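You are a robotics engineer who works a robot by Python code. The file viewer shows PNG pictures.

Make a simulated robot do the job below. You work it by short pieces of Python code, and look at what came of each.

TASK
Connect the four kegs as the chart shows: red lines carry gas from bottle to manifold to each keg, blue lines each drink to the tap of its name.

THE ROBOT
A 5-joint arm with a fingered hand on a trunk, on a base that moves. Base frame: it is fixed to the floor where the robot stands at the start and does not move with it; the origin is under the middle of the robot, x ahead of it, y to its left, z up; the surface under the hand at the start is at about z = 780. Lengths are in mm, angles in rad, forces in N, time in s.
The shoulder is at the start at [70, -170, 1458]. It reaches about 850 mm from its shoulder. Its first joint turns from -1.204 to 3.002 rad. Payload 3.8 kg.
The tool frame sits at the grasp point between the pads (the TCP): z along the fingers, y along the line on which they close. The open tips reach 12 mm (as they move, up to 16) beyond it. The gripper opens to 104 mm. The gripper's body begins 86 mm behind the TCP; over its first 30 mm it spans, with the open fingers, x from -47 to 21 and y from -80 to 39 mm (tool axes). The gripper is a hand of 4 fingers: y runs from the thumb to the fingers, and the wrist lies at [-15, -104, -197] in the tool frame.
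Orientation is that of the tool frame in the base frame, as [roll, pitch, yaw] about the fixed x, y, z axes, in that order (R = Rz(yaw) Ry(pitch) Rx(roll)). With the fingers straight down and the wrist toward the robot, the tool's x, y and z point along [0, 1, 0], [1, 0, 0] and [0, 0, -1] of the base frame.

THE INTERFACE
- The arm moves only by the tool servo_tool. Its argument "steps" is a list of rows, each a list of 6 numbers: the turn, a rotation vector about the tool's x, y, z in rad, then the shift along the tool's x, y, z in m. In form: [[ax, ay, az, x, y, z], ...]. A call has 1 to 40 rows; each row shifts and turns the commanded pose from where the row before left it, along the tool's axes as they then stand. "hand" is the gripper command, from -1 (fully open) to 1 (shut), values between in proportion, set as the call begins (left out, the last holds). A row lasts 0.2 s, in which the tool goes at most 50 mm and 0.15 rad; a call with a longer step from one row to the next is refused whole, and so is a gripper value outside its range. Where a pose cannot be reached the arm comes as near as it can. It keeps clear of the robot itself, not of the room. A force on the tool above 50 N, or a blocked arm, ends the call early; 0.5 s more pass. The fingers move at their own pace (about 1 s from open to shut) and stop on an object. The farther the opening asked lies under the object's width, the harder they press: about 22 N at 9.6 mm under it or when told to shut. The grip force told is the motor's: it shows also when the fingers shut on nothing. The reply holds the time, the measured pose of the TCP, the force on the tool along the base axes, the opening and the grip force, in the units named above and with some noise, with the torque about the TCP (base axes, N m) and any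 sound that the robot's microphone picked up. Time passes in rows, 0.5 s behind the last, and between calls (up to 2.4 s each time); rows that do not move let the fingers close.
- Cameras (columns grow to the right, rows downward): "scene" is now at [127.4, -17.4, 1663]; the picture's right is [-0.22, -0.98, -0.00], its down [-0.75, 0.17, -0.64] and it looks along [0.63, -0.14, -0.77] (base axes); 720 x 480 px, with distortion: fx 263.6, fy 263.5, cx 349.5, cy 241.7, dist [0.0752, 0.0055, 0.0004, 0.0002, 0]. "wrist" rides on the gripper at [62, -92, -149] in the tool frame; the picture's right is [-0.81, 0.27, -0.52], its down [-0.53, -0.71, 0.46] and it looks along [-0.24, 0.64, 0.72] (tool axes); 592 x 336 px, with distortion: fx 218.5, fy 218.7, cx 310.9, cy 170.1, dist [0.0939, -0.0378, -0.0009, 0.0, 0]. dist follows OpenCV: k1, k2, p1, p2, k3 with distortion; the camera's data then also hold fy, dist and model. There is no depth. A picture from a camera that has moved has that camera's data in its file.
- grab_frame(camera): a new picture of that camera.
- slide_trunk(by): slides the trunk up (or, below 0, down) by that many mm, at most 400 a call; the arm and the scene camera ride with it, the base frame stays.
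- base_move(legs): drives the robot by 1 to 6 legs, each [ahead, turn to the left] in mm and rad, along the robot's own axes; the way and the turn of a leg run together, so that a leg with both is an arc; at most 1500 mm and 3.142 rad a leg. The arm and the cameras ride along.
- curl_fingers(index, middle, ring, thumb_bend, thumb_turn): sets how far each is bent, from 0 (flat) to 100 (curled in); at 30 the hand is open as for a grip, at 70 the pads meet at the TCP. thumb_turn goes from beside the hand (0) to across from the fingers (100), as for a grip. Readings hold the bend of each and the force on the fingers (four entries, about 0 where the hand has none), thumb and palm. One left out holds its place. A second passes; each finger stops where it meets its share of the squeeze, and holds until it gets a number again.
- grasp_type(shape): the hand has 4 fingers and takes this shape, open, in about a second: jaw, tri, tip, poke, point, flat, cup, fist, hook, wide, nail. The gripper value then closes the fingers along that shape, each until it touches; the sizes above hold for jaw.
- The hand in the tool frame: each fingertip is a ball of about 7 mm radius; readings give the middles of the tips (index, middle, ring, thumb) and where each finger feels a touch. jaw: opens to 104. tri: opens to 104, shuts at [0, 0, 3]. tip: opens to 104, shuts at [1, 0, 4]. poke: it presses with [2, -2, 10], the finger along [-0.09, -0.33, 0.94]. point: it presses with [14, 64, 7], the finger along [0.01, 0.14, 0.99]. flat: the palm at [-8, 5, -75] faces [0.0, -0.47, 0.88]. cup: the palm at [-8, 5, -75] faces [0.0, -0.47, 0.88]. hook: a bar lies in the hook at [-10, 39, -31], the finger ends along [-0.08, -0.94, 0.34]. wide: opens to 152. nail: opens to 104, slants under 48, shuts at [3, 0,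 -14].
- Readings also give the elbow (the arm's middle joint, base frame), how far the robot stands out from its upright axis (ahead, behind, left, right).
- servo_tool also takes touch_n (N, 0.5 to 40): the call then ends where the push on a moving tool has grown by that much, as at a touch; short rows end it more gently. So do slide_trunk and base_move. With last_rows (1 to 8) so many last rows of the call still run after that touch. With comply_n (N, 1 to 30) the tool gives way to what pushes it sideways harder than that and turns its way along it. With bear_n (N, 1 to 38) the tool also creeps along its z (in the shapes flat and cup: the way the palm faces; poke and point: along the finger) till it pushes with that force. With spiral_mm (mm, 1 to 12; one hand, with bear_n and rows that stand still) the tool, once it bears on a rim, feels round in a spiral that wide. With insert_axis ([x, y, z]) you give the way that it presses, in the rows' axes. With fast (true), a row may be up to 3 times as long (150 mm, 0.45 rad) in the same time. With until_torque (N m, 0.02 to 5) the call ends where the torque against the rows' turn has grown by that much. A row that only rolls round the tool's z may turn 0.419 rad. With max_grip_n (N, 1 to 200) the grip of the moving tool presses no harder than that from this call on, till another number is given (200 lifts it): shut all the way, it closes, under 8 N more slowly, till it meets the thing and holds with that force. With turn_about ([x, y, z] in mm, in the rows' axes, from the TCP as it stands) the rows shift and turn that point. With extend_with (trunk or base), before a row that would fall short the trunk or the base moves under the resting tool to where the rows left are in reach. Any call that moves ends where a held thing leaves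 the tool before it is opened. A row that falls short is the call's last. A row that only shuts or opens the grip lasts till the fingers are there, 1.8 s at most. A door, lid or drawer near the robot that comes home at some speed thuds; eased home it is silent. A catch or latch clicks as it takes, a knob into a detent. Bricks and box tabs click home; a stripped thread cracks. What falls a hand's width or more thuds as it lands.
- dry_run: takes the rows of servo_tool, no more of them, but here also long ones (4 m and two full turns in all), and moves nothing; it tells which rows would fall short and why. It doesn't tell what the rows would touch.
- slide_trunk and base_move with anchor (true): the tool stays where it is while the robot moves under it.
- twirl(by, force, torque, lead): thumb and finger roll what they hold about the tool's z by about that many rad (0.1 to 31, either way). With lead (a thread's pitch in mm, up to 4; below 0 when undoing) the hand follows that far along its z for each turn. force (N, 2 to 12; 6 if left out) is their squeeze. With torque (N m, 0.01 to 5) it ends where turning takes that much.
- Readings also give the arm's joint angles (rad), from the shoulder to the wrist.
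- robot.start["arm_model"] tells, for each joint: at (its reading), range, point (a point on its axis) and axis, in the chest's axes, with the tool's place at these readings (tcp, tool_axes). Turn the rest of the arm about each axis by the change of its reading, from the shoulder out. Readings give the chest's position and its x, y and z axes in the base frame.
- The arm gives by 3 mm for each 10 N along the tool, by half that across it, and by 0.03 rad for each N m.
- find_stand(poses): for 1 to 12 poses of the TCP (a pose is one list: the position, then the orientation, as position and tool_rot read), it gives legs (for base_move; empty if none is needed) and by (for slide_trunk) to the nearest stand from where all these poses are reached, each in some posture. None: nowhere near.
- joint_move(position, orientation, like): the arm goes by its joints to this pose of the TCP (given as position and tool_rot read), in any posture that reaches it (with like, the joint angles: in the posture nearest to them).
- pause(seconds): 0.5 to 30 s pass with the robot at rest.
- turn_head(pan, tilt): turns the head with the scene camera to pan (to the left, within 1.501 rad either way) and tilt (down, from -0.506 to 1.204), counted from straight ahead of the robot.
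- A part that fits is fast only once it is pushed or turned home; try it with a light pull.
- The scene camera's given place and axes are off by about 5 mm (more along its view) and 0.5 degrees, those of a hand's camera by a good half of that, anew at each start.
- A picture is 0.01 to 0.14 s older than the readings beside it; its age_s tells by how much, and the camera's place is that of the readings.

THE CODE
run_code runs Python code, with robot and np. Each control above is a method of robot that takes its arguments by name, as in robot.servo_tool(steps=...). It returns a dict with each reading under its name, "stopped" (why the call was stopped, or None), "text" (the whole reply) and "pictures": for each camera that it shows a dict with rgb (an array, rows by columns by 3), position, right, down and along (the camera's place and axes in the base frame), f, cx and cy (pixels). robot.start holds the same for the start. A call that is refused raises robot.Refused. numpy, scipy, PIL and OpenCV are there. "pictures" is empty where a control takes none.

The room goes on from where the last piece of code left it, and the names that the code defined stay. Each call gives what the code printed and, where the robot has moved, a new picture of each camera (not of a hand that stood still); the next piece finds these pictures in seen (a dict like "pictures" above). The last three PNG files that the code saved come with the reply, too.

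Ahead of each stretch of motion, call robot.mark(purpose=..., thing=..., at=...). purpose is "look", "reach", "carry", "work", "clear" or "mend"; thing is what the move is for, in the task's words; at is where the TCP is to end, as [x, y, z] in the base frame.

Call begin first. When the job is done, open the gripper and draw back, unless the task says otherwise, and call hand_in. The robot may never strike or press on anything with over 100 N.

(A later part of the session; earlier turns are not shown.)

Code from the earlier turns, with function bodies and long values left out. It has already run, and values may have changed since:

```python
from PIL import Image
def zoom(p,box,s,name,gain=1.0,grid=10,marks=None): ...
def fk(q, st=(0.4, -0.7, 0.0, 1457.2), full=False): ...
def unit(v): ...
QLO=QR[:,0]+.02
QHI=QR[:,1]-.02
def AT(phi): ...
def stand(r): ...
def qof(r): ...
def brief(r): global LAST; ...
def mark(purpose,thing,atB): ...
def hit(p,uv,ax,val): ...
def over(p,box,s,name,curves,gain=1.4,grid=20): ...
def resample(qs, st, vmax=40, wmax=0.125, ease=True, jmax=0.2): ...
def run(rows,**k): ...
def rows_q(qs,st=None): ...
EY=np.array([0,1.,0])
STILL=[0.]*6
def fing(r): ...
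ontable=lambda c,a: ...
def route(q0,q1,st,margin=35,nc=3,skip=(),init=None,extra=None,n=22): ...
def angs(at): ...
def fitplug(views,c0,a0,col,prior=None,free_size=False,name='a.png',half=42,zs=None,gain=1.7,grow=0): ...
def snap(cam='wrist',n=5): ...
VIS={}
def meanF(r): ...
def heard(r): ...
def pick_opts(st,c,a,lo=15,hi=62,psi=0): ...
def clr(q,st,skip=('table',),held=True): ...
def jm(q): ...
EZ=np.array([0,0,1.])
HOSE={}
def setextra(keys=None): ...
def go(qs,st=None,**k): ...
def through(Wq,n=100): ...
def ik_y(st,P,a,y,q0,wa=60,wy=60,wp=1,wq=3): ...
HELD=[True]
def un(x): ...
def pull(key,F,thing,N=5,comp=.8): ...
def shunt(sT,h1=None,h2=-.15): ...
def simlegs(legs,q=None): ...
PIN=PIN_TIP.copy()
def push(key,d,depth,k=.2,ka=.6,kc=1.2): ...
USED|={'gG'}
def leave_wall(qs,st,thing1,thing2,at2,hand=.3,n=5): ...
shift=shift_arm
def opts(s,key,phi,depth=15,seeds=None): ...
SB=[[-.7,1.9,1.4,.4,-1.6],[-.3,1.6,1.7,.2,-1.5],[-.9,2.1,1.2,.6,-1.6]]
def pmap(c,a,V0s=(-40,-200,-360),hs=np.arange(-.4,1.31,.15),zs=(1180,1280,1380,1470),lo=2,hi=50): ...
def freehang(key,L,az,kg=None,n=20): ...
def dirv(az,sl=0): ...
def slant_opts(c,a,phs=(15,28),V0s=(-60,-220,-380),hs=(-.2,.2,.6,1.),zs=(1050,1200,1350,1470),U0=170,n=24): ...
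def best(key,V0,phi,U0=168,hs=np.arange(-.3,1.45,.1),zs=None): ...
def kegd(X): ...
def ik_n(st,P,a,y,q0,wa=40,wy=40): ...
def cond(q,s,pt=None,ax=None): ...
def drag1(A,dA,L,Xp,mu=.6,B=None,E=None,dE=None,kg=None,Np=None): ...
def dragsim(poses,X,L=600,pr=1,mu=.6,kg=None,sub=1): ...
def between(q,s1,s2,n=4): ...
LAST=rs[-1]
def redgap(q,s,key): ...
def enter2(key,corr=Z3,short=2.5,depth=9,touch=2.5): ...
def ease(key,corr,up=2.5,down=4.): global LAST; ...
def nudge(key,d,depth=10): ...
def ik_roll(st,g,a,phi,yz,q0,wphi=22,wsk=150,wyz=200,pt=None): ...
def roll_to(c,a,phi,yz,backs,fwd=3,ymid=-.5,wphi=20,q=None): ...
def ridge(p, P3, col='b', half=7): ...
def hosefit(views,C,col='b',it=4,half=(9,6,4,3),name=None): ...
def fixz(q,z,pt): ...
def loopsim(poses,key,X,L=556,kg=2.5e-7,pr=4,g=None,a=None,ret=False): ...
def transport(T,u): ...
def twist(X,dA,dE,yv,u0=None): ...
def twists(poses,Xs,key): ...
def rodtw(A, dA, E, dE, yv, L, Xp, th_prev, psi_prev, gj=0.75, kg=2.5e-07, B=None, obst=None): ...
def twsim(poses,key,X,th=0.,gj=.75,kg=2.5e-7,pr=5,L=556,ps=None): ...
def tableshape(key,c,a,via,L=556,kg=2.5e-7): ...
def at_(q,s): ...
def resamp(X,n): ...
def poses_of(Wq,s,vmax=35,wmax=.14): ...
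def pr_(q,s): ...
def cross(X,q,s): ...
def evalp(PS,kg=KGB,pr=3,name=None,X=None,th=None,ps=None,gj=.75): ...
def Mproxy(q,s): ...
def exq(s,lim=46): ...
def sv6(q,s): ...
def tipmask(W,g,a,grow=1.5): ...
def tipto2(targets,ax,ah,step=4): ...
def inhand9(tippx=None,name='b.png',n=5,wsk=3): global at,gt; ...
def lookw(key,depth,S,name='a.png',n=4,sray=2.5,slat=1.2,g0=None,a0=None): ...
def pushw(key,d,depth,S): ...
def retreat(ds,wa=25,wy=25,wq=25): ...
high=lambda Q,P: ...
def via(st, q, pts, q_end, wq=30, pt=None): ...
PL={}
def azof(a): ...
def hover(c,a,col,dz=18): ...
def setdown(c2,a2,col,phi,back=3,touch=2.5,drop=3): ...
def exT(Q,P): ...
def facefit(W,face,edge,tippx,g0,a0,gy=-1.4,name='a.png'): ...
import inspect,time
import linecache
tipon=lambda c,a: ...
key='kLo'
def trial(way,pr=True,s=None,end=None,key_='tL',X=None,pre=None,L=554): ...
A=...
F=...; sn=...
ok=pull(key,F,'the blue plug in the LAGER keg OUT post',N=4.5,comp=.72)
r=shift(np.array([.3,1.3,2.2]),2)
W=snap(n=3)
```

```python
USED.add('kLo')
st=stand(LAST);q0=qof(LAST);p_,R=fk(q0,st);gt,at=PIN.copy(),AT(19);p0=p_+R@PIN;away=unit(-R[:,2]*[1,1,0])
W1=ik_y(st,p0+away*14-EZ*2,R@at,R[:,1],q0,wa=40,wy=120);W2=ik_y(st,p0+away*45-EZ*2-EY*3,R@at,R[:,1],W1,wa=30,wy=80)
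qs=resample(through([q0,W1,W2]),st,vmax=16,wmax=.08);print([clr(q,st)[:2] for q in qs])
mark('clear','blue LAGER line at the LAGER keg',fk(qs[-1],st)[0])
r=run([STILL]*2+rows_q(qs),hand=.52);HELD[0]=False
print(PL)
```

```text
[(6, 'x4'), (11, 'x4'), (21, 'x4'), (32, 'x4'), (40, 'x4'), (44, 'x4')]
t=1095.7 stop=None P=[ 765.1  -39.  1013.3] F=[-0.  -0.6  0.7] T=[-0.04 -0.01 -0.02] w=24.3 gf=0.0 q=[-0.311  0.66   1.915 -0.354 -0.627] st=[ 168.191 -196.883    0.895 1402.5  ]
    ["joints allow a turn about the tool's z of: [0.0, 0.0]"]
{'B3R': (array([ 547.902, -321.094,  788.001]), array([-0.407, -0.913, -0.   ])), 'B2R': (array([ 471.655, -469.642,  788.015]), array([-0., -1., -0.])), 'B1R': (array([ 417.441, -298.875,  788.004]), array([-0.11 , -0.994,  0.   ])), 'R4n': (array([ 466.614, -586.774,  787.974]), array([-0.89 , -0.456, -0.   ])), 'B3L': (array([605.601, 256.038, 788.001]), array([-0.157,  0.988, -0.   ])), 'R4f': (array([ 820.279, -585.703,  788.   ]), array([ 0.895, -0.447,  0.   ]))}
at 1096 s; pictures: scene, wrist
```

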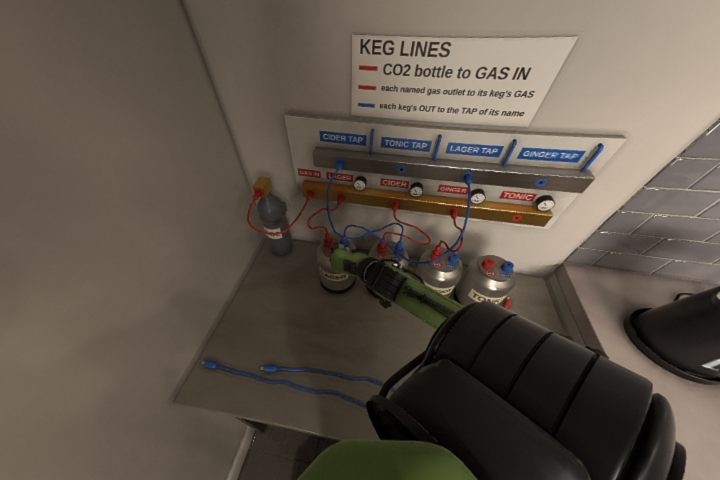

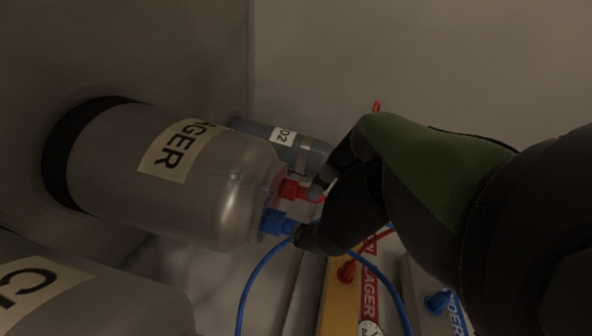

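```python
S=snap('scene',8);st=stand(LAST)
for k,c0 in (('B2L',(473,123,788)),('B1L',(456,295,788))):
    c,a=fitplug([S],c0,dirv(95),'b',ontable,half=50,name='a.png' if k=='B2L' else 'b.png');PL[k]=(c,unit(a*[1,1,0]));print(k,c.round(1),azof(a),round(fitplug.cost,2))
HOSE['B3']=resamp(A[2][-1],20);setextra(['R5','R2','R1','R3','B4','B3'])
def scanp(c,a,V0s,hs,zs,lo=6,hi=24,n=4,U0=168):
    for V0 in V0s:
        out=[]
        for h in hs:
            for z in zs:
                s=(U0,V0,h,z)
                for ph,q in pick_opts(s,c,a,lo,hi):
                    if jm(q)>.08: out.append((round(h,2),z,round(ph),q.round(2).tolist(),round(jm(q),2),clr(q,s)[:2],round(cond(q,s))))
        print('V0',V0,len(out));out.sort(key=lambda o:-min(o[4],.3)*100-min(o[5][0],30)-min(o[6],50)*.5)
        for o in out[:n]: print('    ',o)
t0=time.time()
print('B2L');scanp(*PL['B2L'],(-197,),np.arange(.7,1.6,.1),range(1200,1480,40),n=8)
print(time.time()-t0)
```

```text
B2L [473.7 122.5 788. ] 98.1 0.99
B1L [456. 294. 788.] 86.7 0.94
len 554
B2L
V0 -197 0
0.3046703338623047
at 1096 s; pictures: a.png, b.png
```

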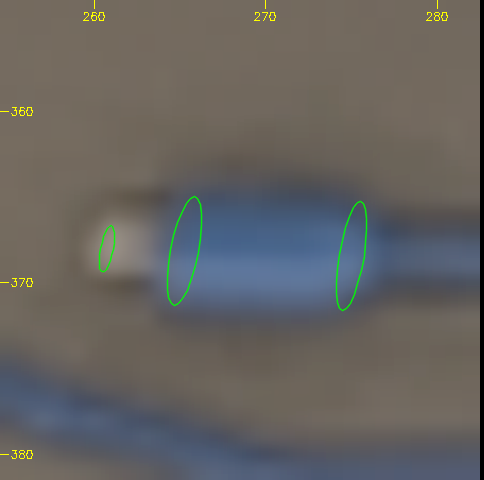

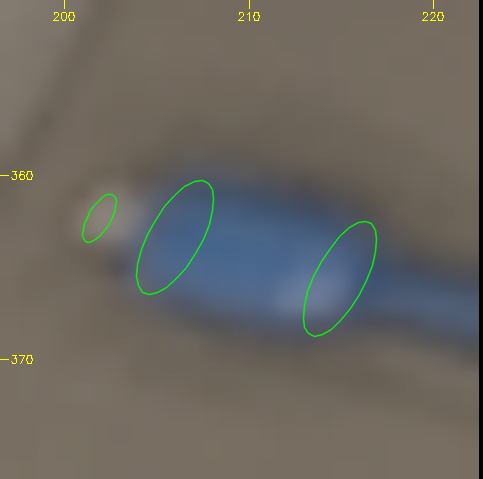

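```python
for az in (-144,-130,-115):
    print('B2 tail',az);c=np.r_[np.array([886,-168])+dirv(az)[:2]*358,793];print(c.round());scanp(c,dirv(az,20),(-197,-290,-380),np.arange(-.6,.9,.1),range(1120,1490,45),lo=6,hi=30,n=2)
print('R4n');scanp(*PL['R4n'],(-197,-290,-380),np.arange(-.8,1.2,.1),range(1080,1490,40),lo=6,hi=55,n=4)
```

```text
B2 tail -144
[ 596. -378.  793.]
V0 -197 1
     (np.float64(0.2), 1120, 7, [-0.92, 2.34, 1.91, 0.65, 0.52], np.float64(0.2), (78, 'kegT'), 55)
V0 -290 1
     (np.float64(0.4), 1120, 19, [-0.93, 2.4, 1.96, 0.61, 0.83], np.float64(0.14), (50, 'kegT'), 51)
V0 -380 1
     (np.float64(0.6), 1120, 22, [-0.88, 2.31, 2.05, 0.46, 0.96], np.float64(0.24), (47, 'kegT'), 36)
B2 tail -130
[ 656. -442.  793.]
V0 -197 0
V0 -290 0
V0 -380 1
     (np.float64(0.5), 1120, 10, [-0.95, 2.36, 1.78, 0.76, 0.59], np.float64(0.18), (3, 'kegT'), 68)
B2 tail -115
[ 735. -492.  793.]
V0 -197 0
V0 -290 0
V0 -380 0
R4n
V0 -197 0
V0 -290 0
V0 -380 0
at 1096 s; pictures: none, as the robot has not moved
```

```python
t0=time.time()
print('B2L');scanp(*PL['B2L'],(-197,-290,-380),np.arange(-.2,2.0,.04),range(1100,1490,20),n=5)
print('R4n');scanp(*PL['R4n'],(-197,-290,-380),np.arange(-1.2,1.4,.04),range(1060,1490,20),lo=6,hi=55,n=4)
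print(time.time()-t0)
```

```text
B2L
V0 -197 4
     (np.float64(1.96), 1260, 6, [-0.82, 0.77, 2.29, -1.69, 2.41], np.float64(0.2), (139, 'self'), 54)
     (np.float64(1.92), 1240, 8, [-0.79, 0.8, 2.35, -1.75, 2.37], np.float64(0.14), (134, 'self'), 53)
     (np.float64(1.96), 1240, 10, [-0.9, 0.84, 2.36, -1.68, 2.53], np.float64(0.13), (136, 'self'), 45)
     (np.float64(1.88), 1220, 9, [-0.74, 0.82, 2.41, -1.82, 2.33], np.float64(0.08), (130, 'self'), 52)
V0 -290 12
     (np.float64(1.92), 1240, 15, [-0.57, 0.79, 2.19, -1.66, 2.32], np.float64(0.3), (151, 'kegC'), 59)
     (np.float64(1.92), 1260, 10, [-0.51, 0.73, 2.12, -1.67, 2.21], np.float64(0.32), (150, 'self'), 68)
     (np.float64(1.96), 1260, 15, [-0.61, 0.79, 2.14, -1.6, 2.37], np.float64(0.35), (156, 'self'), 59)
     (np.float64(1.96), 1280, 10, [-0.55, 0.73, 2.06, -1.61, 2.27], np.float64(0.38), (149, 'self'), 68)
     (np.float64(1.96), 1240, 19, [-0.68, 0.86, 2.21, -1.59, 2.49], np.float64(0.29), (149, 'kegC'), 50)
V0 -380 4
     (np.float64(1.92), 1240, 16, [-0.26, 0.72, 1.96, -1.64, 2.1], np.float64(0.34), (149, 'self'), 76)
     (np.float64(1.96), 1260, 17, [-0.31, 0.74, 1.91, -1.58, 2.17], np.float64(0.4), (151, 'self'), 74)
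     (np.float64(1.96), 1280, 11, [-0.26, 0.69, 1.83, -1.59, 2.08], np.float64(0.4), (145, 'self'), 81)
     (np.float64(1.88), 1200, 21, [-0.24, 0.75, 2.07, -1.7, 2.11], np.float64(0.29), (152, 'self'), 71)
R4n
V0 -197 0
V0 -290 2
     (np.float64(-0.72), 1340, 11, [0.65, -0.28, 0.57, -1.89, -2.43], np.float64(0.09), (32, 'self'), 29)
     (np.float64(-0.76), 1340, 8, [0.62, -0.3, 0.62, -1.9, -2.48], np.float64(0.08), (28, 'self'), 31)
V0 -380 2
     (np.float64(-0.52), 1380, 21, [0.53, -0.27, 0.58, -1.84, -2.21], np.float64(0.11), (27, 'self'), 31)
     (np.float64(-0.56), 1380, 16, [0.49, -0.29, 0.67, -1.85, -2.27], np.float64(0.09), (22, 'self'), 37)
45.059940814971924
at 1096 s; pictures: none, as the robot has not moved
```

```python
t0=time.time()
for az in (140,155,170):
    c=np.r_[np.array([860,-168])+dirv(az)[:2]*330,793];print('tail',az,c.round());scanp(c,dirv(az,20),(-290,-380),np.arange(.5,1.6,.05),range(1200,1490,30),lo=10,hi=30,n=2)
print(time.time()-t0,QLO,QHI)
c,a=PL['R4n'];out=[]
for U0 in (168,80):
  for V0 in (-290,-380):
    for h in np.arange(-.8,.8,.06):
        for z in range(1060,1490,30):
            s=(U0,V0,h,z)
            for psi in (-10,0,10):
                for ph,q in pick_opts(s,c,a,6,40,psi):
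                    if jm(q)>.05: out.append((U0,V0,round(h,2),z,psi,round(ph),q.round(2).tolist(),round(jm(q),2),clr(q,s)[:2],round(cond(q,s))))
out.sort(key=lambda o:(o[0],o[1],o[4],-o[7]))
for o in out: print(o)
print(time.time()-t0)
```

```text
tail 140 [607.  44. 793.]
V0 -290 159
     (np.float64(1.4), 1350, 16, [-0.23, 0.5, 1.69, -0.95, 0.77], np.float64(0.8), (87, 'kegL'), 50)
     (np.float64(1.4), 1410, 19, [-0.19, 0.44, 1.44, -0.7, 0.76], np.float64(0.82), (82, 'kegL'), 52)
V0 -380 99
     (np.float64(1.45), 1380, 19, [0.01, 0.43, 1.36, -0.82, 0.72], np.float64(0.81), (79, 'kegL'), 50)
     (np.float64(1.5), 1350, 16, [-0.04, 0.49, 1.5, -0.97, 0.77], np.float64(0.87), (86, 'kegL'), 51)
tail 155 [561. -29. 793.]
V0 -290 161
     (np.float64(0.8), 1470, 11, [0.04, -0.08, 1.12, -0.52, -0.38], np.float64(0.3), (37, 'self'), 55)
     (np.float64(1.45), 1350, 15, [-0.58, 0.63, 1.89, -0.75, 0.82], np.float64(0.55), (129, 'kegL'), 52)
V0 -380 157
     (np.float64(1.55), 1410, 15, [-0.32, 0.5, 1.53, -0.66, 0.71], np.float64(0.81), (124, 'self'), 48)
     (np.float64(1.55), 1350, 12, [-0.37, 0.58, 1.78, -0.9, 0.74], np.float64(0.71), (133, 'self'), 47)
tail 170 [ 535. -111.  793.]
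V0 -290 20
     (np.float64(1.55), 1410, 21, [-0.83, 0.63, 1.68, -0.22, 0.77], np.float64(0.3), (139, 'self'), 46)
     (np.float64(1.35), 1320, 11, [-0.8, 0.72, 2.09, -0.65, 0.62], np.float64(0.33), (149, 'self'), 44)
V0 -380 14
     (np.float64(1.55), 1320, 13, [-0.74, 0.79, 2.03, -0.72, 0.83], np.float64(0.39), (149, 'x3'), 52)
     (np.float64(1.55), 1290, 14, [-0.8, 0.92, 2.13, -0.78, 0.97], np.float64(0.33), (128, 'x3'), 49)
8.007280588150024 [-1.132 -0.381  0.055 -1.987 -2.982] [2.947 2.546 2.493 1.987 2.982]
(80, -380, np.float64(0.16), 1060, -10, 13, [-0.91, 2.43, 1.76, 1.11, 0.89], np.float64(0.11), (23, 'counter'), 83)
(80, -380, np.float64(0.22), 1090, -10, 22, [-1.05, 2.43, 1.66, 1.17, 0.93], np.float64(0.08), (28, 'counter'), 92)
(80, -380, np.float64(0.22), 1120, -10, 11, [-1.07, 2.36, 1.71, 1.02, 0.8], np.float64(0.06), (24, 'counter'), 85)
(80, -380, np.float64(0.22), 1060, -10, 30, [-1.04, 2.5, 1.61, 1.32, 1.03], np.float64(0.05), (35, 'counter'), 97)
(80, -380, np.float64(-0.38), 1330, 10, 19, [0.62, -0.25, 0.68, -1.88, -2.06], np.float64(0.11), (34, 'self'), 38)
(80, -380, np.float64(-0.44), 1330, 10, 11, [0.54, -0.29, 0.86, -1.89, -2.17], np.float64(0.09), (25, 'self'), 49)
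(80, -380, np.float64(-0.44), 1360, 10, 15, [0.69, -0.27, 0.44, -1.67, -2.12], np.float64(0.09), (35, 'self'), 23)
(80, -380, np.float64(-0.5), 1360, 10, 7, [0.57, -0.31, 0.7, -1.72, -2.24], np.float64(0.07), (23, 'self'), 39)
(80, -290, np.float64(0.04), 1090, -10, 7, [-1.06, 2.44, 1.53, 1.23, 0.68], np.float64(0.07), (23, 'counter'), 85)
(80, -290, np.float64(-0.56), 1300, 10, 12, [0.72, -0.25, 0.66, -1.89, -2.29], np.float64(0.1), (39, 'self'), 34)
(80, -290, np.float64(-0.62), 1300, 10, 7, [0.71, -0.29, 0.67, -1.86, -2.35], np.float64(0.09), (34, 'self'), 36)
(80, -290, np.float64(-0.5), 1300, 10, 17, [0.73, -0.2, 0.63, -1.91, -2.24], np.float64(0.08), (45, 'self'), 32)
(168, -380, np.float64(-0.56), 1390, 0, 18, [0.52, -0.28, 0.57, -1.78, -2.27], np.float64(0.1), (25, 'self'), 31)
(168, -380, np.float64(-0.62), 1390, 0, 11, [0.5, -0.32, 0.62, -1.78, -2.33], np.float64(0.06), (19, 'self'), 34)
(168, -380, np.float64(-0.32), 1420, 10, 26, [0.41, -0.16, 0.72, -1.74, -2.07], np.float64(0.23), (38, 'self'), 38)
(168, -380, np.float64(-0.38), 1420, 10, 17, [0.32, -0.19, 0.9, -1.75, -2.19], np.float64(0.2), (27, 'self'), 49)
(168, -380, np.float64(-0.44), 1450, 10, 13, [0.37, -0.21, 0.7, -1.57, -2.26], np.float64(0.18), (29, 'self'), 36)
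(168, -380, np.float64(-0.44), 1420, 10, 11, [0.3, -0.22, 0.93, -1.73, -2.26], np.float64(0.16), (18, 'self'), 50)
(168, -380, np.float64(-0.5), 1450, 10, 8, [0.35, -0.24, 0.74, -1.55, -2.33], np.float64(0.14), (21, 'self'), 38)
(168, -380, np.float64(-0.44), 1390, 10, 9, [0.22, -0.23, 1.18, -1.85, -2.31], np.float64(0.13), (9, 'self'), 61)
(168, -380, np.float64(-0.38), 1390, 10, 16, [0.27, -0.2, 1.08, -1.88, -2.18], np.float64(0.11), (20, 'self'), 59)
(168, -380, np.float64(-0.26), 1390, 10, 34, [0.42, -0.13, 0.76, -1.89, -1.96], np.float64(0.1), (42, 'self'), 41)
(168, -380, np.float64(-0.32), 1390, 10, 23, [0.34, -0.17, 0.94, -1.9, -2.06], np.float64(0.09), (32, 'self'), 53)
(168, -380, np.float64(-0.38), 1450, 10, 21, [0.51, -0.18, 0.42, -1.51, -2.13], np.float64(0.07), (37, 'self'), 19)
(168, -290, np.float64(-0.56), 1420, 10, 13, [0.53, -0.16, 0.57, -1.61, -2.38], np.float64(0.22), (40, 'self'), 25)
(168, -290, np.float64(-0.38), 1390, 10, 28, [0.56, -0.07, 0.56, -1.79, -2.14], np.float64(0.2), (53, 'self'), 24)
(168, -290, np.float64(-0.62), 1420, 10, 8, [0.51, -0.19, 0.6, -1.6, -2.45], np.float64(0.19), (36, 'self'), 27)
(168, -290, np.float64(-0.56), 1390, 10, 11, [0.45, -0.17, 0.83, -1.79, -2.38], np.float64(0.19), (37, 'self'), 39)
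(168, -290, np.float64(-0.5), 1390, 10, 16, [0.46, -0.14, 0.81, -1.81, -2.31], np.float64(0.18), (42, 'self'), 38)
(168, -290, np.float64(-0.5), 1420, 10, 18, [0.55, -0.13, 0.53, -1.62, -2.32], np.float64(0.18), (46, 'self'), 22)
(168, -290, np.float64(-0.62), 1390, 10, 7, [0.44, -0.21, 0.85, -1.77, -2.45], np.float64(0.17), (32, 'self'), 39)
(168, -290, np.float64(-0.44), 1390, 10, 22, [0.47, -0.1, 0.77, -1.82, -2.25], np.float64(0.16), (47, 'self'), 36)
(168, -290, np.float64(-0.56), 1360, 10, 10, [0.4, -0.19, 1.01, -1.93, -2.37], np.float64(0.06), (34, 'self'), 48)
(168, -290, np.float64(-0.32), 1360, 10, 35, [0.57, -0.04, 0.61, -1.93, -2.04], np.float64(0.05), (57, 'self'), 28)
41.210697412490845
at 1096 s; pictures: none, as the robot has not moved
```

```python
print(LAST['stands out'])
t0=time.time()
print('B2R');scanp(*PL['B2R'],(-260,-300,-340),np.arange(-.5,.7,.04),range(1300,1490,20),lo=8,hi=26,n=3)
print('B1R');scanp(*PL['B1R'],(-260,-300,-340),np.arange(-.1,.9,.04),range(1300,1490,20),lo=8,hi=26,n=3)
c,a=PL['R4n']
for V0 in (-197,-260,-300,-340):
    out=[]
    for h in np.arange(-.9,-.2,.04):
        for z in range(1330,1460,15):
            s=(168,V0,h,z)
            for ph,q in pick_opts(s,c,a,12,32,4): out.append((round(h,2),z,round(ph),q.round(2).tolist(),round(jm(q),2),clr(q,s)[:2],round(cond(q,s))))
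    out.sort(key=lambda o:-o[4]);print(V0,out[:3])
print(time.time()-t0)
```

```text
[524.0, 272.0, 309.0, 450.0]
B2R
V0 -260 14
     (np.float64(0.34), 1480, 23, [0.09, 0.14, 0.88, -1.71, -2.72], np.float64(0.26), (78, 'self'), 8)
     (np.float64(0.3), 1480, 21, [0.12, 0.11, 0.86, -1.71, -2.73], np.float64(0.25), (74, 'self'), 8)
     (np.float64(0.3), 1460, 21, [0.06, 0.12, 1.01, -1.81, -2.73], np.float64(0.18), (75, 'self'), 10)
V0 -300 14
     (np.float64(0.34), 1480, 20, [0.12, 0.07, 0.86, -1.72, -2.67], np.float64(0.27), (68, 'self'), 14)
     (np.float64(0.38), 1480, 23, [0.1, 0.09, 0.89, -1.73, -2.66], np.float64(0.26), (72, 'self'), 14)
     (np.float64(0.3), 1480, 18, [0.12, 0.06, 0.89, -1.72, -2.74], np.float64(0.24), (68, 'self'), 11)
V0 -340 13
     (np.float64(0.38), 1480, 20, [0.14, 0.02, 0.83, -1.73, -2.61], np.float64(0.26), (63, 'self'), 20)
     (np.float64(0.42), 1480, 23, [0.12, 0.05, 0.87, -1.73, -2.6], np.float64(0.25), (66, 'self'), 20)
     (np.float64(0.34), 1480, 17, [0.13, 0.02, 0.87, -1.73, -2.68], np.float64(0.26), (62, 'self'), 17)
B1R
V0 -260 14
     (np.float64(0.46), 1480, 23, [0.08, -0.09, 0.91, -1.74, -2.38], np.float64(0.25), (35, 'self'), 40)
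     (np.float64(0.42), 1480, 20, [0.05, -0.1, 0.97, -1.74, -2.45], np.float64(0.25), (33, 'self'), 39)
     (np.float64(0.38), 1480, 17, [0.07, -0.12, 0.94, -1.73, -2.46], np.float64(0.26), (26, 'self'), 38)
V0 -300 15
     (np.float64(0.5), 1480, 24, [0.13, -0.13, 0.83, -1.71, -2.32], np.float64(0.26), (25, 'self'), 39)
     (np.float64(0.5), 1460, 23, [0.08, -0.13, 0.99, -1.81, -2.32], np.float64(0.18), (23, 'self'), 47)
     (np.float64(0.46), 1460, 19, [0.06, -0.14, 1.04, -1.81, -2.39], np.float64(0.18), (20, 'self'), 47)
V0 -340 13
     (np.float64(0.5), 1480, 22, [0.24, -0.18, 0.65, -1.64, -2.27], np.float64(0.2), (22, 'self'), 32)
     (np.float64(0.5), 1460, 20, [0.12, -0.18, 0.95, -1.77, -2.33], np.float64(0.2), (11, 'self'), 47)
     (np.float64(0.46), 1480, 18, [0.2, -0.19, 0.74, -1.65, -2.34], np.float64(0.19), (12, 'self'), 36)
-197 []
-260 [(np.float64(-0.58), 1360, 20, [0.67, -0.14, 0.49, -1.82, -2.37], np.float64(0.14), (49, 'self'), 20), (np.float64(-0.66), 1360, 14, [0.69, -0.2, 0.46, -1.78, -2.42], np.float64(0.11), (43, 'self'), 21), (np.float64(-0.66), 1345, 13, [0.63, -0.21, 0.63, -1.89, -2.42], np.float64(0.1), (39, 'self'), 29)]
-300 [(np.float64(-0.58), 1375, 16, [0.61, -0.2, 0.53, -1.79, -2.31], np.float64(0.18), (39, 'self'), 25), (np.float64(-0.62), 1375, 13, [0.57, -0.22, 0.61, -1.81, -2.37], np.float64(0.16), (34, 'self'), 29), (np.float64(-0.54), 1375, 20, [0.57, -0.17, 0.62, -1.84, -2.32], np.float64(0.15), (41, 'self'), 29)]
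-340 [(np.float64(-0.54), 1390, 16, [0.46, -0.22, 0.75, -1.82, -2.32], np.float64(0.16), (31, 'self'), 37), (np.float64(-0.58), 1405, 14, [0.55, -0.24, 0.51, -1.69, -2.33], np.float64(0.14), (31, 'self'), 25), (np.float64(-0.58), 1390, 12, [0.49, -0.25, 0.68, -1.79, -2.32], np.float64(0.13), (28, 'self'), 35)]
11.604235410690308
at 1096 s; pictures: none, as the robot has not moved
```

```python
t0=time.time()
for key,ph in (('gT',22),('tT',14),('tG',14),('kTg',25),('kTo',18),('kGo',18)):
    o=best(key,-300,ph,hs=np.arange(-.4,1.3,.15),zs=(1260,1330,1400) if key[0]!='t' else (1330,1400,1470));print(key,len(o))
    for c_,s,q in o[:4]: print('    ',c_[:2],np.round(s[2:],2),q.round(2),round(cond(q,s)),fk(q,s)[1][:,1].round(2))
print(time.time()-t0)
```

```text
gT 10
     (19, 'gasbar') [   0.65 1260.  ] [-0.51  1.56  0.88  1.21 -1.76] 45 [ 0.    0.22 -0.97]
     (19, 'gasbar') [   0.8 1330. ] [-0.55  1.38  0.63  1.34 -1.88] 43 [ 0.    0.23 -0.97]
     (17, 'gasbar') [   0.95 1400.  ] [-0.7   1.28  0.47  1.3  -2.  ] 48 [ 0.    0.02 -1.  ]
     (16, 'gasbar') [   0.65 1330.  ] [-0.74  1.66  0.97  0.99 -1.86] 64 [-0.   -0.06 -1.  ]
tT 5
     (9, 'tapbar') [   0.8 1330. ] [-0.58  2.07  1.48  0.52 -1.4 ] 55 [-0.   -0.08 -1.  ]
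     (9, 'tapbar') [   0.95 1470.  ] [-0.74  1.79  1.42  0.4  -1.63] 56 [-0.   -0.13 -0.99]
     (8, 'tapbar') [   0.8 1400. ] [-0.76  2.18  1.46  0.44 -1.4 ] 59 [-0.   -0.27 -0.96]
     (8, 'tapbar') [   0.8 1470. ] [-0.96  2.31  1.4   0.38 -1.35] 60 [-0.   -0.45 -0.9 ]
tG 9
     (13, 'tapbar') [   0.65 1330.  ] [-0.59  1.73  0.76  1.38 -1.78] 52 [ 0.    0.08 -1.  ]
     (13, 'tapbar') [   0.8 1400. ] [-0.63  1.51  0.55  1.48 -1.89] 54 [ 0.    0.12 -0.99]
     (11, 'tapbar') [   0.35 1330.  ] [-0.88  2.37  0.95  1.08 -1.68] 52 [-0.   -0.47 -0.88]
     (11, 'tapbar') [   0.5 1330. ] [-0.76  2.05  0.92  1.18 -1.74] 57 [-0.   -0.22 -0.97]
kTg 20
     (28, 'kegT') [   0.05 1260.  ] [ 0.32 -0.03  1.94 -1.03 -1.33] 87 [0.58 0.81 0.  ]
     (28, 'kegT') [   0.2 1260. ] [ 0.24  0.23  2.03 -1.06 -1.06] 80 [0.59 0.81 0.  ]
     (28, 'kegT') [   0.35 1260.  ] [ 0.1   0.55  2.11 -1.07 -0.71] 56 [0.58 0.81 0.  ]
     (28, 'kegG') [   0.65 1260.  ] [-0.83  1.94  2.2  -1.44  1.11] 30 [ 0.75  0.67 -0.  ]
kTo 20
     (28, 'kegT') [   0.65 1330.  ] [-0.55  1.3   0.99  1.29 -0.36] 115 [-0.64  0.77  0.  ]
     (27, 'kegT') [   0.65 1400.  ] [-0.52  1.12  1.06  1.02 -0.43] 89 [-0.44  0.9   0.  ]
     (26, 'kegT') [   0.5 1330. ] [-0.48  1.28  1.35  0.81 -0.31] 88 [-0.4   0.92  0.  ]
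     (20, 'kegT') [   0.5 1400. ] [-0.43  1.03  1.43  0.46 -0.44] 61 [-0.11  0.99 -0.  ]
kGo 19
     (18, 'x5') [   0.8 1400. ] [-0.55  1.13  1.23  0.89 -0.46] 88 [-0.6  0.8  0. ]
     (15, 'x5') [   0.65 1330.  ] [-0.49  1.27  1.53  0.63 -0.33] 73 [-0.53  0.85  0.  ]
     (12, 'kegT') [   0.65 1260.  ] [-0.48  1.47  1.41  0.98 -0.23] 102 [-0.74  0.67  0.  ]
     (10, 'kegT') [   0.95 1400.  ] [-0.6   1.14  0.91  1.3  -0.49] 95 [-0.76  0.65  0.  ]
11.158280372619629
at 1096 s; pictures: none, as the robot has not moved
```

```python
print(LAST['trunk travel left (down, up)'])
st=stand(LAST);q0=qof(LAST);cR,aR=PL['R4n'];gt,at=np.array([3,-1.2,6.]),AT(20)
sP=(168,-300,-.54,1372);sH=(168,-300,-.54,st[3])
ph,qP=pick_opts(sP,cR-aR*3,aR,12,32,4)[0];p,R=fk(qP,sP);print(ph,qP.round(2),R.round(2))
qpre=ik_y(sH,p+R@gt+EZ*95,R@at,R[:,1],qP,wa=25,wy=25,wq=6);p1,R1=fk(qpre,sH);print(qpre.round(2),p1.round(),R1.round(2),clr(qpre,sH,()))
p0,R0=fk(q0,st);away=unit(-R0[:,2]*[1,1,0])
B=route(q0,qpre,st,margin=55,nc=4,n=26)
qs=resample(B,st,vmax=42,wmax=.135,jmax=.16);print(len(qs))
for q in qs[::2]: p,R=fk(q,st);print(q.round(2),p.round(),R[:,2].round(2),clr(q,st,())[:2],round(sv6(q,st)))
legs=shunt(sH,h2=-.54)[:-1];print(legs);simlegs(legs,qpre)
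```

```text
[-854.0, 86.0]
19.82359633184834 [ 0.57 -0.17  0.63 -1.85 -2.31] [[-0.85 -0.45 -0.27]
 [-0.41  0.89 -0.21]
 [ 0.34 -0.07 -0.94]]
[ 0.83 -0.2   0.22 -1.93 -2.21] [ 472. -584.  884.] [[-0.74 -0.47 -0.49]
 [-0.42  0.88 -0.2 ]
 [ 0.52  0.06 -0.85]] (51, 'self', 0)
24
[-0.31  0.66  1.92 -0.35 -0.63] [ 766.  -38. 1012.] [ 0.89  0.18 -0.41] (44, 'x4') 91
[-0.34  0.47  2.   -0.46 -0.65] [708. -20. 990.] [ 0.84  0.16 -0.52] (76, 'kegL') 92
[-0.22  0.24  1.95 -0.75 -0.79] [678.   2. 940.] [ 0.73 -0.01 -0.68] (67, 'kegL') 103
[-0.05  0.14  1.79 -1.02 -0.95] [672.  22. 898.] [ 0.63 -0.17 -0.76] (66, 'kegL') 120
[ 0.11  0.08  1.61 -1.24 -1.1 ] [663.  39. 872.] [ 0.54 -0.29 -0.79] (70, 'self') 134
[ 0.25  0.03  1.42 -1.43 -1.25] [649.  52. 859.] [ 0.47 -0.38 -0.8 ] (64, 'self') 121
[ 0.38  0.    1.22 -1.58 -1.4 ] [632.  59. 855.] [ 0.41 -0.44 -0.8 ] (59, 'self') 98
[ 0.49 -0.03  1.02 -1.7  -1.55] [612.  63. 856.] [ 0.36 -0.48 -0.8 ] (57, 'self') 76
[ 0.59 -0.06  0.82 -1.79 -1.71] [589.  64. 859.] [ 0.31 -0.51 -0.8 ] (56, 'self') 56
[ 0.68 -0.1   0.61 -1.85 -1.87] [562.  64. 865.] [ 0.26 -0.52 -0.81] (55, 'self') 37
[ 0.76 -0.14  0.41 -1.9  -2.04] [529.  63. 873.] [ 0.2  -0.52 -0.83] (54, 'self') 22
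[ 0.82 -0.19  0.25 -1.92 -2.19] [497.  65. 882.] [ 0.14 -0.51 -0.85] (52, 'self') 15
[[-89.36403565232034, 0.0], [0.0, -1.4351438645498291], [64.93738271779381, 0.0]]
[-89.36   0.  ] [ 112.3  -266.61    0.9  1402.5 ] (81, 'lwall', 29) [435.  -4. 884.]
[ 0.   -1.44] [ 112.3  -266.61   -0.54 1402.5 ] (49, 'x3', 28) [ 416. -551.  884.]
[64.94  0.  ] [ 168.   -300.     -0.54 1402.5 ] (90, 'table', 26) [ 472. -584.  884.]
at 1096 s; pictures: none, as the robot has not moved
```

```python
mark('reach','the red gas line for TONIC',cR+EZ*90)
brief(robot.base_move(legs=[legs[0]]))
brief(robot.slide_trunk(by=55.));st=stand(LAST);q0=qof(LAST)
qs=resample(route(q0,qP,st,margin=55,nc=3,n=22),st,vmax=44,wmax=.135,jmax=.16);print(len(qs),min(clr(q,st,())[:2] for q in qs),min(round(sv6(q,st)) for q in qs))
r=go(qs,hand=.35)
s=stand(LAST);d=np.array([168,-300.])-s[:2];h2=float(np.clip(np.arctan2(d[1],d[0]),-.6,-.48));legs2=[[0,h2-s[2]],[float(d@[np.cos(h2),np.sin(h2)]),0]];print(legs2);simlegs(legs2)
brief(robot.base_move(legs=legs2))
brief(robot.turn_head(pan=.25,tilt=.95))
```

```text
t=1097.4 stop=None P=[ 708.6 -108.  1010.9] F=[ 0.3 -0.3  0.5] T=[0. 0. 0.] w=24.3 gf=0.1 q=[-0.311  0.66   1.915 -0.354 -0.627] st=[ 112.26  -265.721    0.895 1403.   ]
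t=1098.7 stop=None P=[ 708.4 -109.2 1065.7] F=[ 0.3  0.1 -0.6] T=[-0.01 -0.    0.02] w=24.3 gf=0.1 q=[-0.311  0.66   1.915 -0.354 -0.627] st=[ 110.69  -267.636    0.895 1457.1  ]
22 (40, 'self') 40
t=1103.5 stop=None P=[434.2  -5.7 878.8] F=[0.8 0.7 1. ] T=[-0.02  0.03  0.03] w=31.0 gf=0.0 q=[ 0.574 -0.175  0.623 -1.852 -2.313] st=[ 110.85  -267.313    0.895 1457.1  ]
    ["joints allow a turn about the tool's z of: [0.0, 0.0]"]
[[0, np.float64(-1.4148314740375254)], [65.8373166813154, 0]]
[ 0.   -1.41] [ 110.85 -267.31   -0.52 1457.1 ] (63, 'x3', 28) [ 420. -545.  878.]
[65.84  0.  ] [ 168.   -300.     -0.52 1457.1 ] (83, 'table', 27) [ 477. -578.  878.]
t=1107.8 stop=None P=[ 489.5 -577.9  873.6] F=[ 0.6 -0.4 -0.5] T=[0.07 0.08 0.02] w=31.0 gf=0.0 q=[ 0.576 -0.175  0.621 -1.852 -2.311] st=[ 179.682 -306.611   -0.506 1456.9  ]
t=1109.4 stop=None P=[ 484.9 -574.2  878.1] F=[-0.2 -0.  -0.1] T=[ 0.   -0.02  0.  ] w=31.0 gf=0.1 q=[ 0.574 -0.175  0.625 -1.854 -2.313] st=[ 170.763 -301.5     -0.506 1456.9  ]
at 1109 s; pictures: scene, wrist
```

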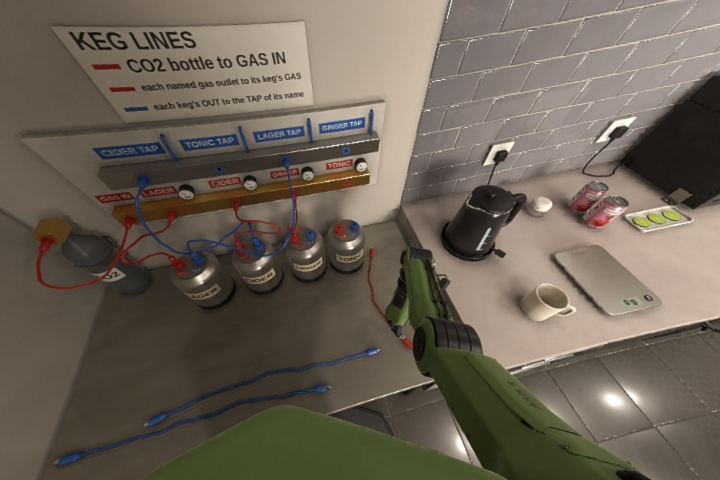

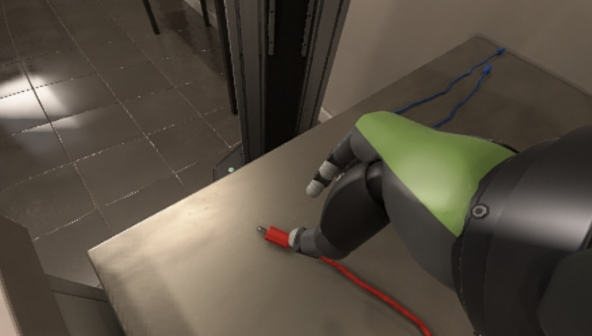

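```python
brief(robot.pause(seconds=.5));st=stand(LAST)
W=snap(n=4);S=snap('scene',6);P,R=W['pose']
c2,a2=fitplug([W],cR,aR,'r',ontable,half=40,name='a.png',grow=-1);print(c2.round(1),azof(a2),(P+R@PIN-c2).round(1),angs(R.T@a2),round(fitplug.cost,1))
cF,aF=fitplug([S],*PL['R4f'],'r',ontable,half=40,name=None);print(cF.round(1),azof(aF))
pts=[hit(S,np.array(uv,float),2,783) for uv in ((371,262),(370,280),(373,298),(381,313),(392,328),(402,339))];print(np.round(pts))
Image.fromarray(zoom(S,(320,215,440,370),6,None,1.4,10)).save('b.png')
for k in ('B2R','B1R'):
    c,a=fitplug([S],*PL[k],'b',ontable,half=40,name=None);print(k,c.round(1),azof(a))
```

```text
t=1109.9 stop=None P=[ 484.7 -574.1  878.3] F=[ 0.1  0.  -0.3] T=[-0.01  0.02  0.02] w=31.0 gf=0.0 q=[ 0.574 -0.175  0.625 -1.854 -2.313] st=[ 170.427 -301.24    -0.506 1456.9  ]
    ['mean force: [-0.22, 0.46, 0.23]']
[ 467.5 -586.5  788. ] -154.2 [15.7  9.7 86.5] phi 19.8 skew 3.3 0.8
[ 820.3 -585.5  788. ] -27.3
[[ 783. -571.  783.]
 [ 709. -543.  783.]
 [ 639. -532.  783.]
 [ 580. -541.  783.]
 [ 523. -559.  783.]
 [ 482. -577.  783.]]
B2R [ 471.2 -469.4  788. ] -90.1
B1R [ 417. -299.  788.] -97.1
at 1110 s; pictures: scene, wrist, a.png, b.png
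```

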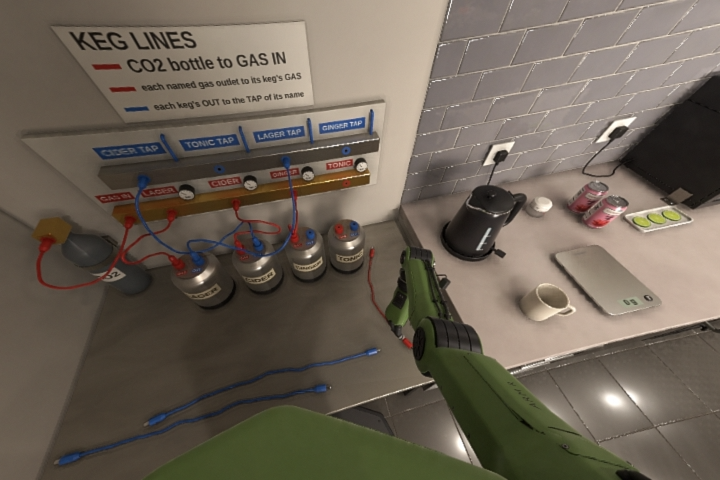

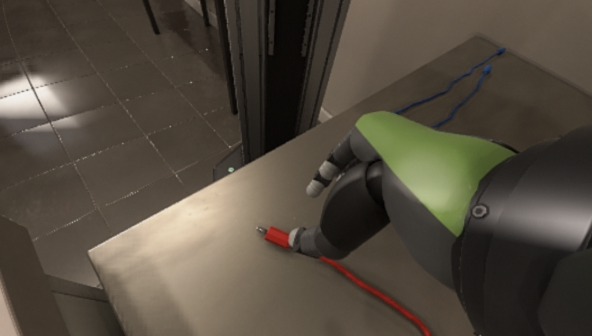

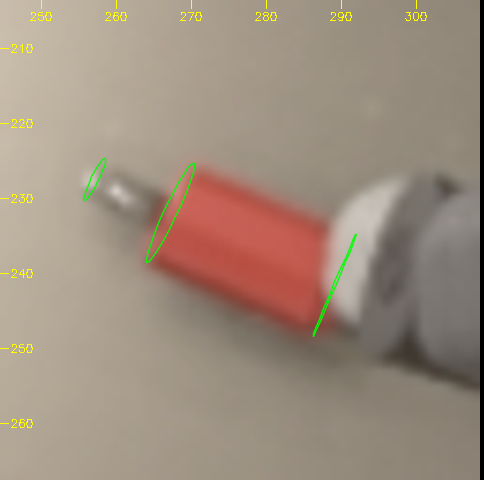

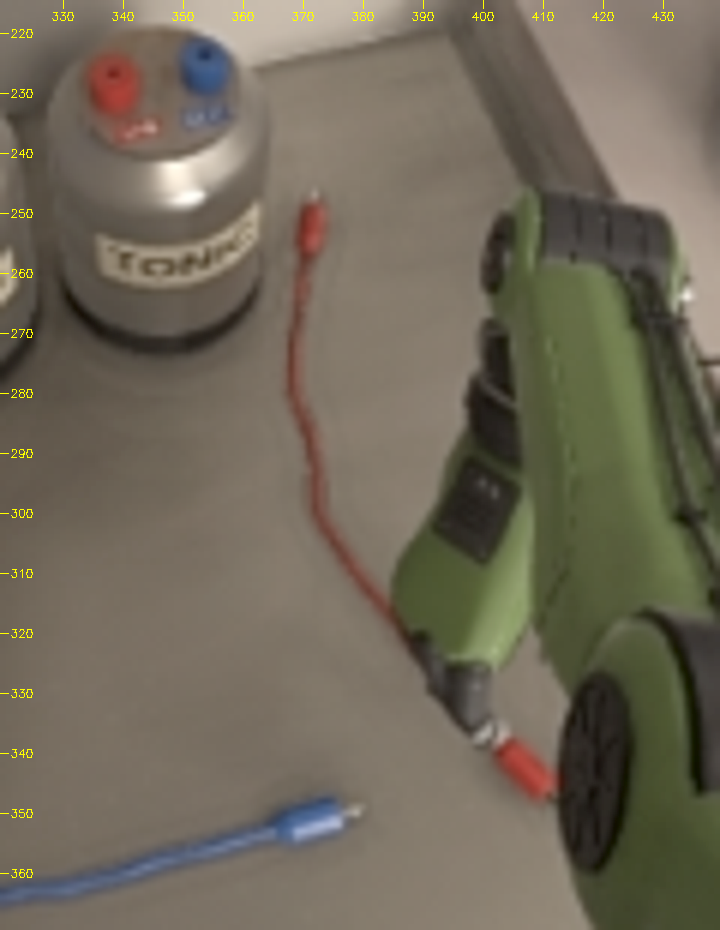

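```python
cR,aR=c2.copy(),unit(a2*[1,1,0])
for z in (1360,1370,1380,1390):
    s=(st[0],st[1],st[2],z)
    for yz in (-.035,-.07,-.1):
        q=ik_roll(s,cR-aR*3+EZ*2,aR,22,yz,qof(LAST),wphi=3);p,R=fk(q,s);print(z,yz,q.round(2),angs(R.T@aR),round(R[2,1],3),(p+R@PIN-cR).round(1),round(jm(q),2),round(sv6(q,s)))
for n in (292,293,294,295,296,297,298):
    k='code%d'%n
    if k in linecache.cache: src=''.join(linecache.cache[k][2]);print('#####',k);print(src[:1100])
```

```text
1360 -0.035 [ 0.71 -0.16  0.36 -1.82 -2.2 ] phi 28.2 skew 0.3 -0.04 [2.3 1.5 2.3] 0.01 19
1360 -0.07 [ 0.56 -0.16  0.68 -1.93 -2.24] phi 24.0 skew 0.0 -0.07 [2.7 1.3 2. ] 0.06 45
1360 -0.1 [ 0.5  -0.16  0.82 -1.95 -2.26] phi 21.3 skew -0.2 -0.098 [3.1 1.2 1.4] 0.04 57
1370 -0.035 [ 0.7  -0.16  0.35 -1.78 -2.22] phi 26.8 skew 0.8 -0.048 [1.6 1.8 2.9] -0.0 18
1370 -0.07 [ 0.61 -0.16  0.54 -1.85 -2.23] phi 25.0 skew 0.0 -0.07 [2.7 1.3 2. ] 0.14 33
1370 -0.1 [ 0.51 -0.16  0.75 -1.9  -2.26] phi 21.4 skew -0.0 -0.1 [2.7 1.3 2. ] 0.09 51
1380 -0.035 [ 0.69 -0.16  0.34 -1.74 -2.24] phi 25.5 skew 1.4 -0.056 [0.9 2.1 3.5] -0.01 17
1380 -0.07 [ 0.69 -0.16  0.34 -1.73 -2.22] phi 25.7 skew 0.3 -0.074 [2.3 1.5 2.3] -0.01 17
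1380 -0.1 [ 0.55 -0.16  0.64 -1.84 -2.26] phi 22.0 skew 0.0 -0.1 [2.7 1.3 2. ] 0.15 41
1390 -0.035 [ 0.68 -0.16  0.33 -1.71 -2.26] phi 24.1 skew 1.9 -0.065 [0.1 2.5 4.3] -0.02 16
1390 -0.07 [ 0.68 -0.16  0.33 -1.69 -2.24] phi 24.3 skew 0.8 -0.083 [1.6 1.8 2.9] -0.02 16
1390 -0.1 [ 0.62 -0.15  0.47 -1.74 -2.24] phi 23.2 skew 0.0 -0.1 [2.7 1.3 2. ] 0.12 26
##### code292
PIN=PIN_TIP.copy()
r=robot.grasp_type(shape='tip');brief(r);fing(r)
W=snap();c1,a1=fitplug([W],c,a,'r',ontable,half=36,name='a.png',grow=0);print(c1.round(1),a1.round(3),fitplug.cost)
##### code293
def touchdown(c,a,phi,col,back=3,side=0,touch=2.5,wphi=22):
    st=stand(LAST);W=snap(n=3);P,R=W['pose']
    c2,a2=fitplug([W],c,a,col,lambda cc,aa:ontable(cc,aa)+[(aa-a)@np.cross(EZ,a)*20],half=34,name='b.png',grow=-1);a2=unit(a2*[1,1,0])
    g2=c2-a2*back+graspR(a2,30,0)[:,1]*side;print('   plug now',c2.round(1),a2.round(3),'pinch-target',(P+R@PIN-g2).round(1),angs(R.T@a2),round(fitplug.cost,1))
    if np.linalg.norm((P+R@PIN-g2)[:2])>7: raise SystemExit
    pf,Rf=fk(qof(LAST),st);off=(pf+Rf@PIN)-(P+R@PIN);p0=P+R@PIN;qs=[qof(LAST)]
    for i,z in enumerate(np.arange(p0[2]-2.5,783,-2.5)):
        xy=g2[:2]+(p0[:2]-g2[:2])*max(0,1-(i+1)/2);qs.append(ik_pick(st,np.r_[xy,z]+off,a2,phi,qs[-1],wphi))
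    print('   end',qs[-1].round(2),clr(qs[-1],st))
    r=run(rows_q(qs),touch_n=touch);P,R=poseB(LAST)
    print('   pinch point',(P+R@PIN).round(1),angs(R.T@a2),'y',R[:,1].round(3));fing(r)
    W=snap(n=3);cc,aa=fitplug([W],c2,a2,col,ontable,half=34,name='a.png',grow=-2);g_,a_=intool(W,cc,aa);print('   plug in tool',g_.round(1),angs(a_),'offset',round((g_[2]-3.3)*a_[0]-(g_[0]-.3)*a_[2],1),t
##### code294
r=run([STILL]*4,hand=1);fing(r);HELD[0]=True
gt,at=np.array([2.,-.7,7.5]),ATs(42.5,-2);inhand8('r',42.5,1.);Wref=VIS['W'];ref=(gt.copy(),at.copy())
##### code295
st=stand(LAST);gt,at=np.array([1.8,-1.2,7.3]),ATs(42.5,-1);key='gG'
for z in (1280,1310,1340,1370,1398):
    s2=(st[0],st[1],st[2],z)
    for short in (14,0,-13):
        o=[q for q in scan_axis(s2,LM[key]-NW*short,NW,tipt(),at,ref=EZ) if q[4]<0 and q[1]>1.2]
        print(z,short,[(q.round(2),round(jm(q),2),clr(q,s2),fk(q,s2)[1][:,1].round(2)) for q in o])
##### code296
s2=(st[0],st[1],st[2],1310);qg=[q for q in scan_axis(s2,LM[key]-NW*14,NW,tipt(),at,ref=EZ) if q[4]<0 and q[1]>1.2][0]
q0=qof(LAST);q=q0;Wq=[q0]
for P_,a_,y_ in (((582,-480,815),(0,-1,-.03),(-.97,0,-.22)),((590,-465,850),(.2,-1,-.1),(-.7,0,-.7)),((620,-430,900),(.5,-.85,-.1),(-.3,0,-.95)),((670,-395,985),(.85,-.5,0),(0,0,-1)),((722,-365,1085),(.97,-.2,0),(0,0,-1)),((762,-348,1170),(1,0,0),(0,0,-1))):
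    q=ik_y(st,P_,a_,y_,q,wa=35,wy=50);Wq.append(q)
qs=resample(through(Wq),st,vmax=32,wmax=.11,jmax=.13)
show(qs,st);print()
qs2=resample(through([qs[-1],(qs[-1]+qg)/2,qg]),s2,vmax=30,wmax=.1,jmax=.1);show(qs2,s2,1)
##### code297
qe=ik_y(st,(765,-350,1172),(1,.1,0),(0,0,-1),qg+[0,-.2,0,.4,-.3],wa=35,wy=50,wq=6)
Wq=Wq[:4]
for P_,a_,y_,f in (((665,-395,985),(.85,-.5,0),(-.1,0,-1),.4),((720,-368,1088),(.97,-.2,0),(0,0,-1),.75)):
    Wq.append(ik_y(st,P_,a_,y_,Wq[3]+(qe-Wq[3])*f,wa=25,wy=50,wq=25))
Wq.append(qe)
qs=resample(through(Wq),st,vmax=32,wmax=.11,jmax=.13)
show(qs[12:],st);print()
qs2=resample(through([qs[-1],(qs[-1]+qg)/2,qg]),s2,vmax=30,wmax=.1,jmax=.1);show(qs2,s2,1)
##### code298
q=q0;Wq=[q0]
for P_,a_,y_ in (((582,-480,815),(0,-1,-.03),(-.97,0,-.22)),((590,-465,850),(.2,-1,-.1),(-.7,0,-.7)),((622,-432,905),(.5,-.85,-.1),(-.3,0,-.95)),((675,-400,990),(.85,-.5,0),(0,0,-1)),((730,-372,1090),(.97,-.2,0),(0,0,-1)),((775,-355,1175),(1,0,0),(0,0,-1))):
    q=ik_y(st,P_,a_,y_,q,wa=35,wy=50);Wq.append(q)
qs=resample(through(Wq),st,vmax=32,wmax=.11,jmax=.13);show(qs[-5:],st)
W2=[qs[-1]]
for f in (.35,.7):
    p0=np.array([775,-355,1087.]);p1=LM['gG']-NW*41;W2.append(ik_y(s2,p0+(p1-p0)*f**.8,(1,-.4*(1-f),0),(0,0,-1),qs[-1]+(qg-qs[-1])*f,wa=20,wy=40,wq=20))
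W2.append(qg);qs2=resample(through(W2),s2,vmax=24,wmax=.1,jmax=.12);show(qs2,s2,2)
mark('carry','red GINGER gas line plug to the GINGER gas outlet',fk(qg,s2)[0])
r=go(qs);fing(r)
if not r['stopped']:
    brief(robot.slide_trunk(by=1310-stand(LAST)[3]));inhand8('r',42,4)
at 1110 s; pictures: none, as the robot has not moved
```

```python
print([hit(S,np.array(uv,float),2,z).round() for uv,z in (((472,238),910),((540,308),910),((487,200),1120))])
sP=(st[0],st[1],st[2],1368);qP=ik_roll(sP,cR-aR*3+EZ*2,aR,22,-.075,qof(LAST),wphi=3);print(qP.round(2),angs(fk(qP,sP)[1].T@aR))
gt,at=np.array([2.8,-1.,6.]),AT(24);KGR=2e-7
XR4=resamp(np.vstack([cR-aR*19,pts[::-1][1:],cF-aF*19,cF+aF*14]),20);print(np.linalg.norm(np.diff(XR4,axis=0),axis=1).sum())
for h in (.35,.5,.65,.8):
    for z in (1300,1368):
        s=(st[0],st[1],h,z);print(h,z,[(q.round(2),round(jm(q),2),clr(q,s)[:2],round(cond(q,s)),fk(q,s)[1][:,1].round(2)) for q in opts(s,'gT',24,seeds=SB)])
for q in ([.5,-.12,.9,-1.88,-2.3],[.3,-.04,1.35,-1.8,-2.35],[-.03,.1,1.8,-1.5,-2.38],[-.3,.3,2.0,-.9,-2.3],[-.5,.6,2.0,-.5,-2.2],[-.5,.8,2.1,-.1,-2.3],[-.6,.8,1.8,.1,-2.1]):
    p,R=fk(q,sP);print(q,p.round(),(R@at).round(2),R[:,1].round(2),clr(q,sP,())[:2],fk(q,(st[0],st[1],.65,1368))[0].round())
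```

```text
[array([ 714., -910.,  910.]), array([ 440., -958.,  910.]), array([ 702., -860., 1120.])]
[ 0.58 -0.16  0.62 -1.88 -2.24] phi 24.0 skew 0.0
len 368
367.20893021556844
0.35 1300 [(array([-0.92,  2.31,  1.24,  0.63, -1.65]), np.float64(0.21), (9, 'tapbar'), 63, array([-0.  , -0.48, -0.88]))]
0.35 1368 [(array([-1.08,  2.38,  1.24,  0.47, -1.65]), np.float64(0.06), (16, 'gasbar'), 62, array([-0. , -0.6, -0.8]))]
0.5 1300 [(array([-0.79,  1.94,  1.17,  0.78, -1.75]), np.float64(0.35), (16, 'gasbar'), 68, array([-0.  , -0.22, -0.97]))]
0.5 1368 [(array([-0.97,  2.04,  1.21,  0.57, -1.77]), np.float64(0.17), (6, 'tapbar'), 67, array([-0.  , -0.43, -0.9 ]))]
0.65 1300 [(array([-0.58,  1.55,  0.94,  1.09, -1.8 ]), np.float64(0.55), (19, 'gasbar'), 55, array([ 0.  ,  0.15, -0.99]))]
0.65 1368 [(array([-0.81,  1.67,  1.05,  0.82, -1.88]), np.float64(0.32), (16, 'gasbar'), 71, array([-0.  , -0.16, -0.99]))]
0.8 1300 [(array([-0.3 ,  1.25,  0.5 ,  1.52, -1.77]), np.float64(0.15), (22, 'gasbar'), 26, array([ 0.  ,  0.52, -0.85]))]
0.8 1368 [(array([-0.62,  1.37,  0.71,  1.19, -1.92]), np.float64(0.36), (19, 'gasbar'), 50, array([ 0.  ,  0.13, -0.99]))]
[0.5, -0.12, 0.9, -1.88, -2.3] [ 496. -625.  806.] [-0.89 -0.44 -0.13] [-0.4   0.89 -0.23] (28, 'table') [ 598. -133.  806.]
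[0.3, -0.04, 1.35, -1.8, -2.35] [ 490. -684.  824.] [-0.84 -0.46 -0.28] [-0.29  0.82 -0.49] (37, 'counter') [ 649. -163.  824.]
[-0.03, 0.1, 1.8, -1.5, -2.38] [ 437. -741.  853.] [-0.73 -0.59 -0.35] [-0.12  0.61 -0.79] (-6, 'counter') [ 681. -234.  853.]
[-0.3, 0.3, 2.0, -0.9, -2.3] [ 423. -789.  922.] [-0.5  -0.79 -0.35] [ 0.19  0.3  -0.94] (-22, 'counter') [ 718. -267.  922.]
[-0.5, 0.6, 2.0, -0.5, -2.2] [ 384. -814.  952.] [-0.29 -0.93 -0.22] [ 0.22  0.16 -0.96] (2, 'counter') [ 726. -312.  952.]
[-0.5, 0.8, 2.1, -0.1, -2.3] [ 444. -773. 1086.] [ 0.15 -0.99  0.05] [ 0.46  0.03 -0.89] (119, 'counter') [ 713. -241. 1086.]
[-0.6, 0.8, 1.8, 0.1, -2.1] [ 367. -822.  966.] [ 0.03 -0.98 -0.2 ] [ 0.36  0.19 -0.91] (12, 'counter') [ 726. -331.  966.]
at 1110 s; pictures: none, as the robot has not moved
```

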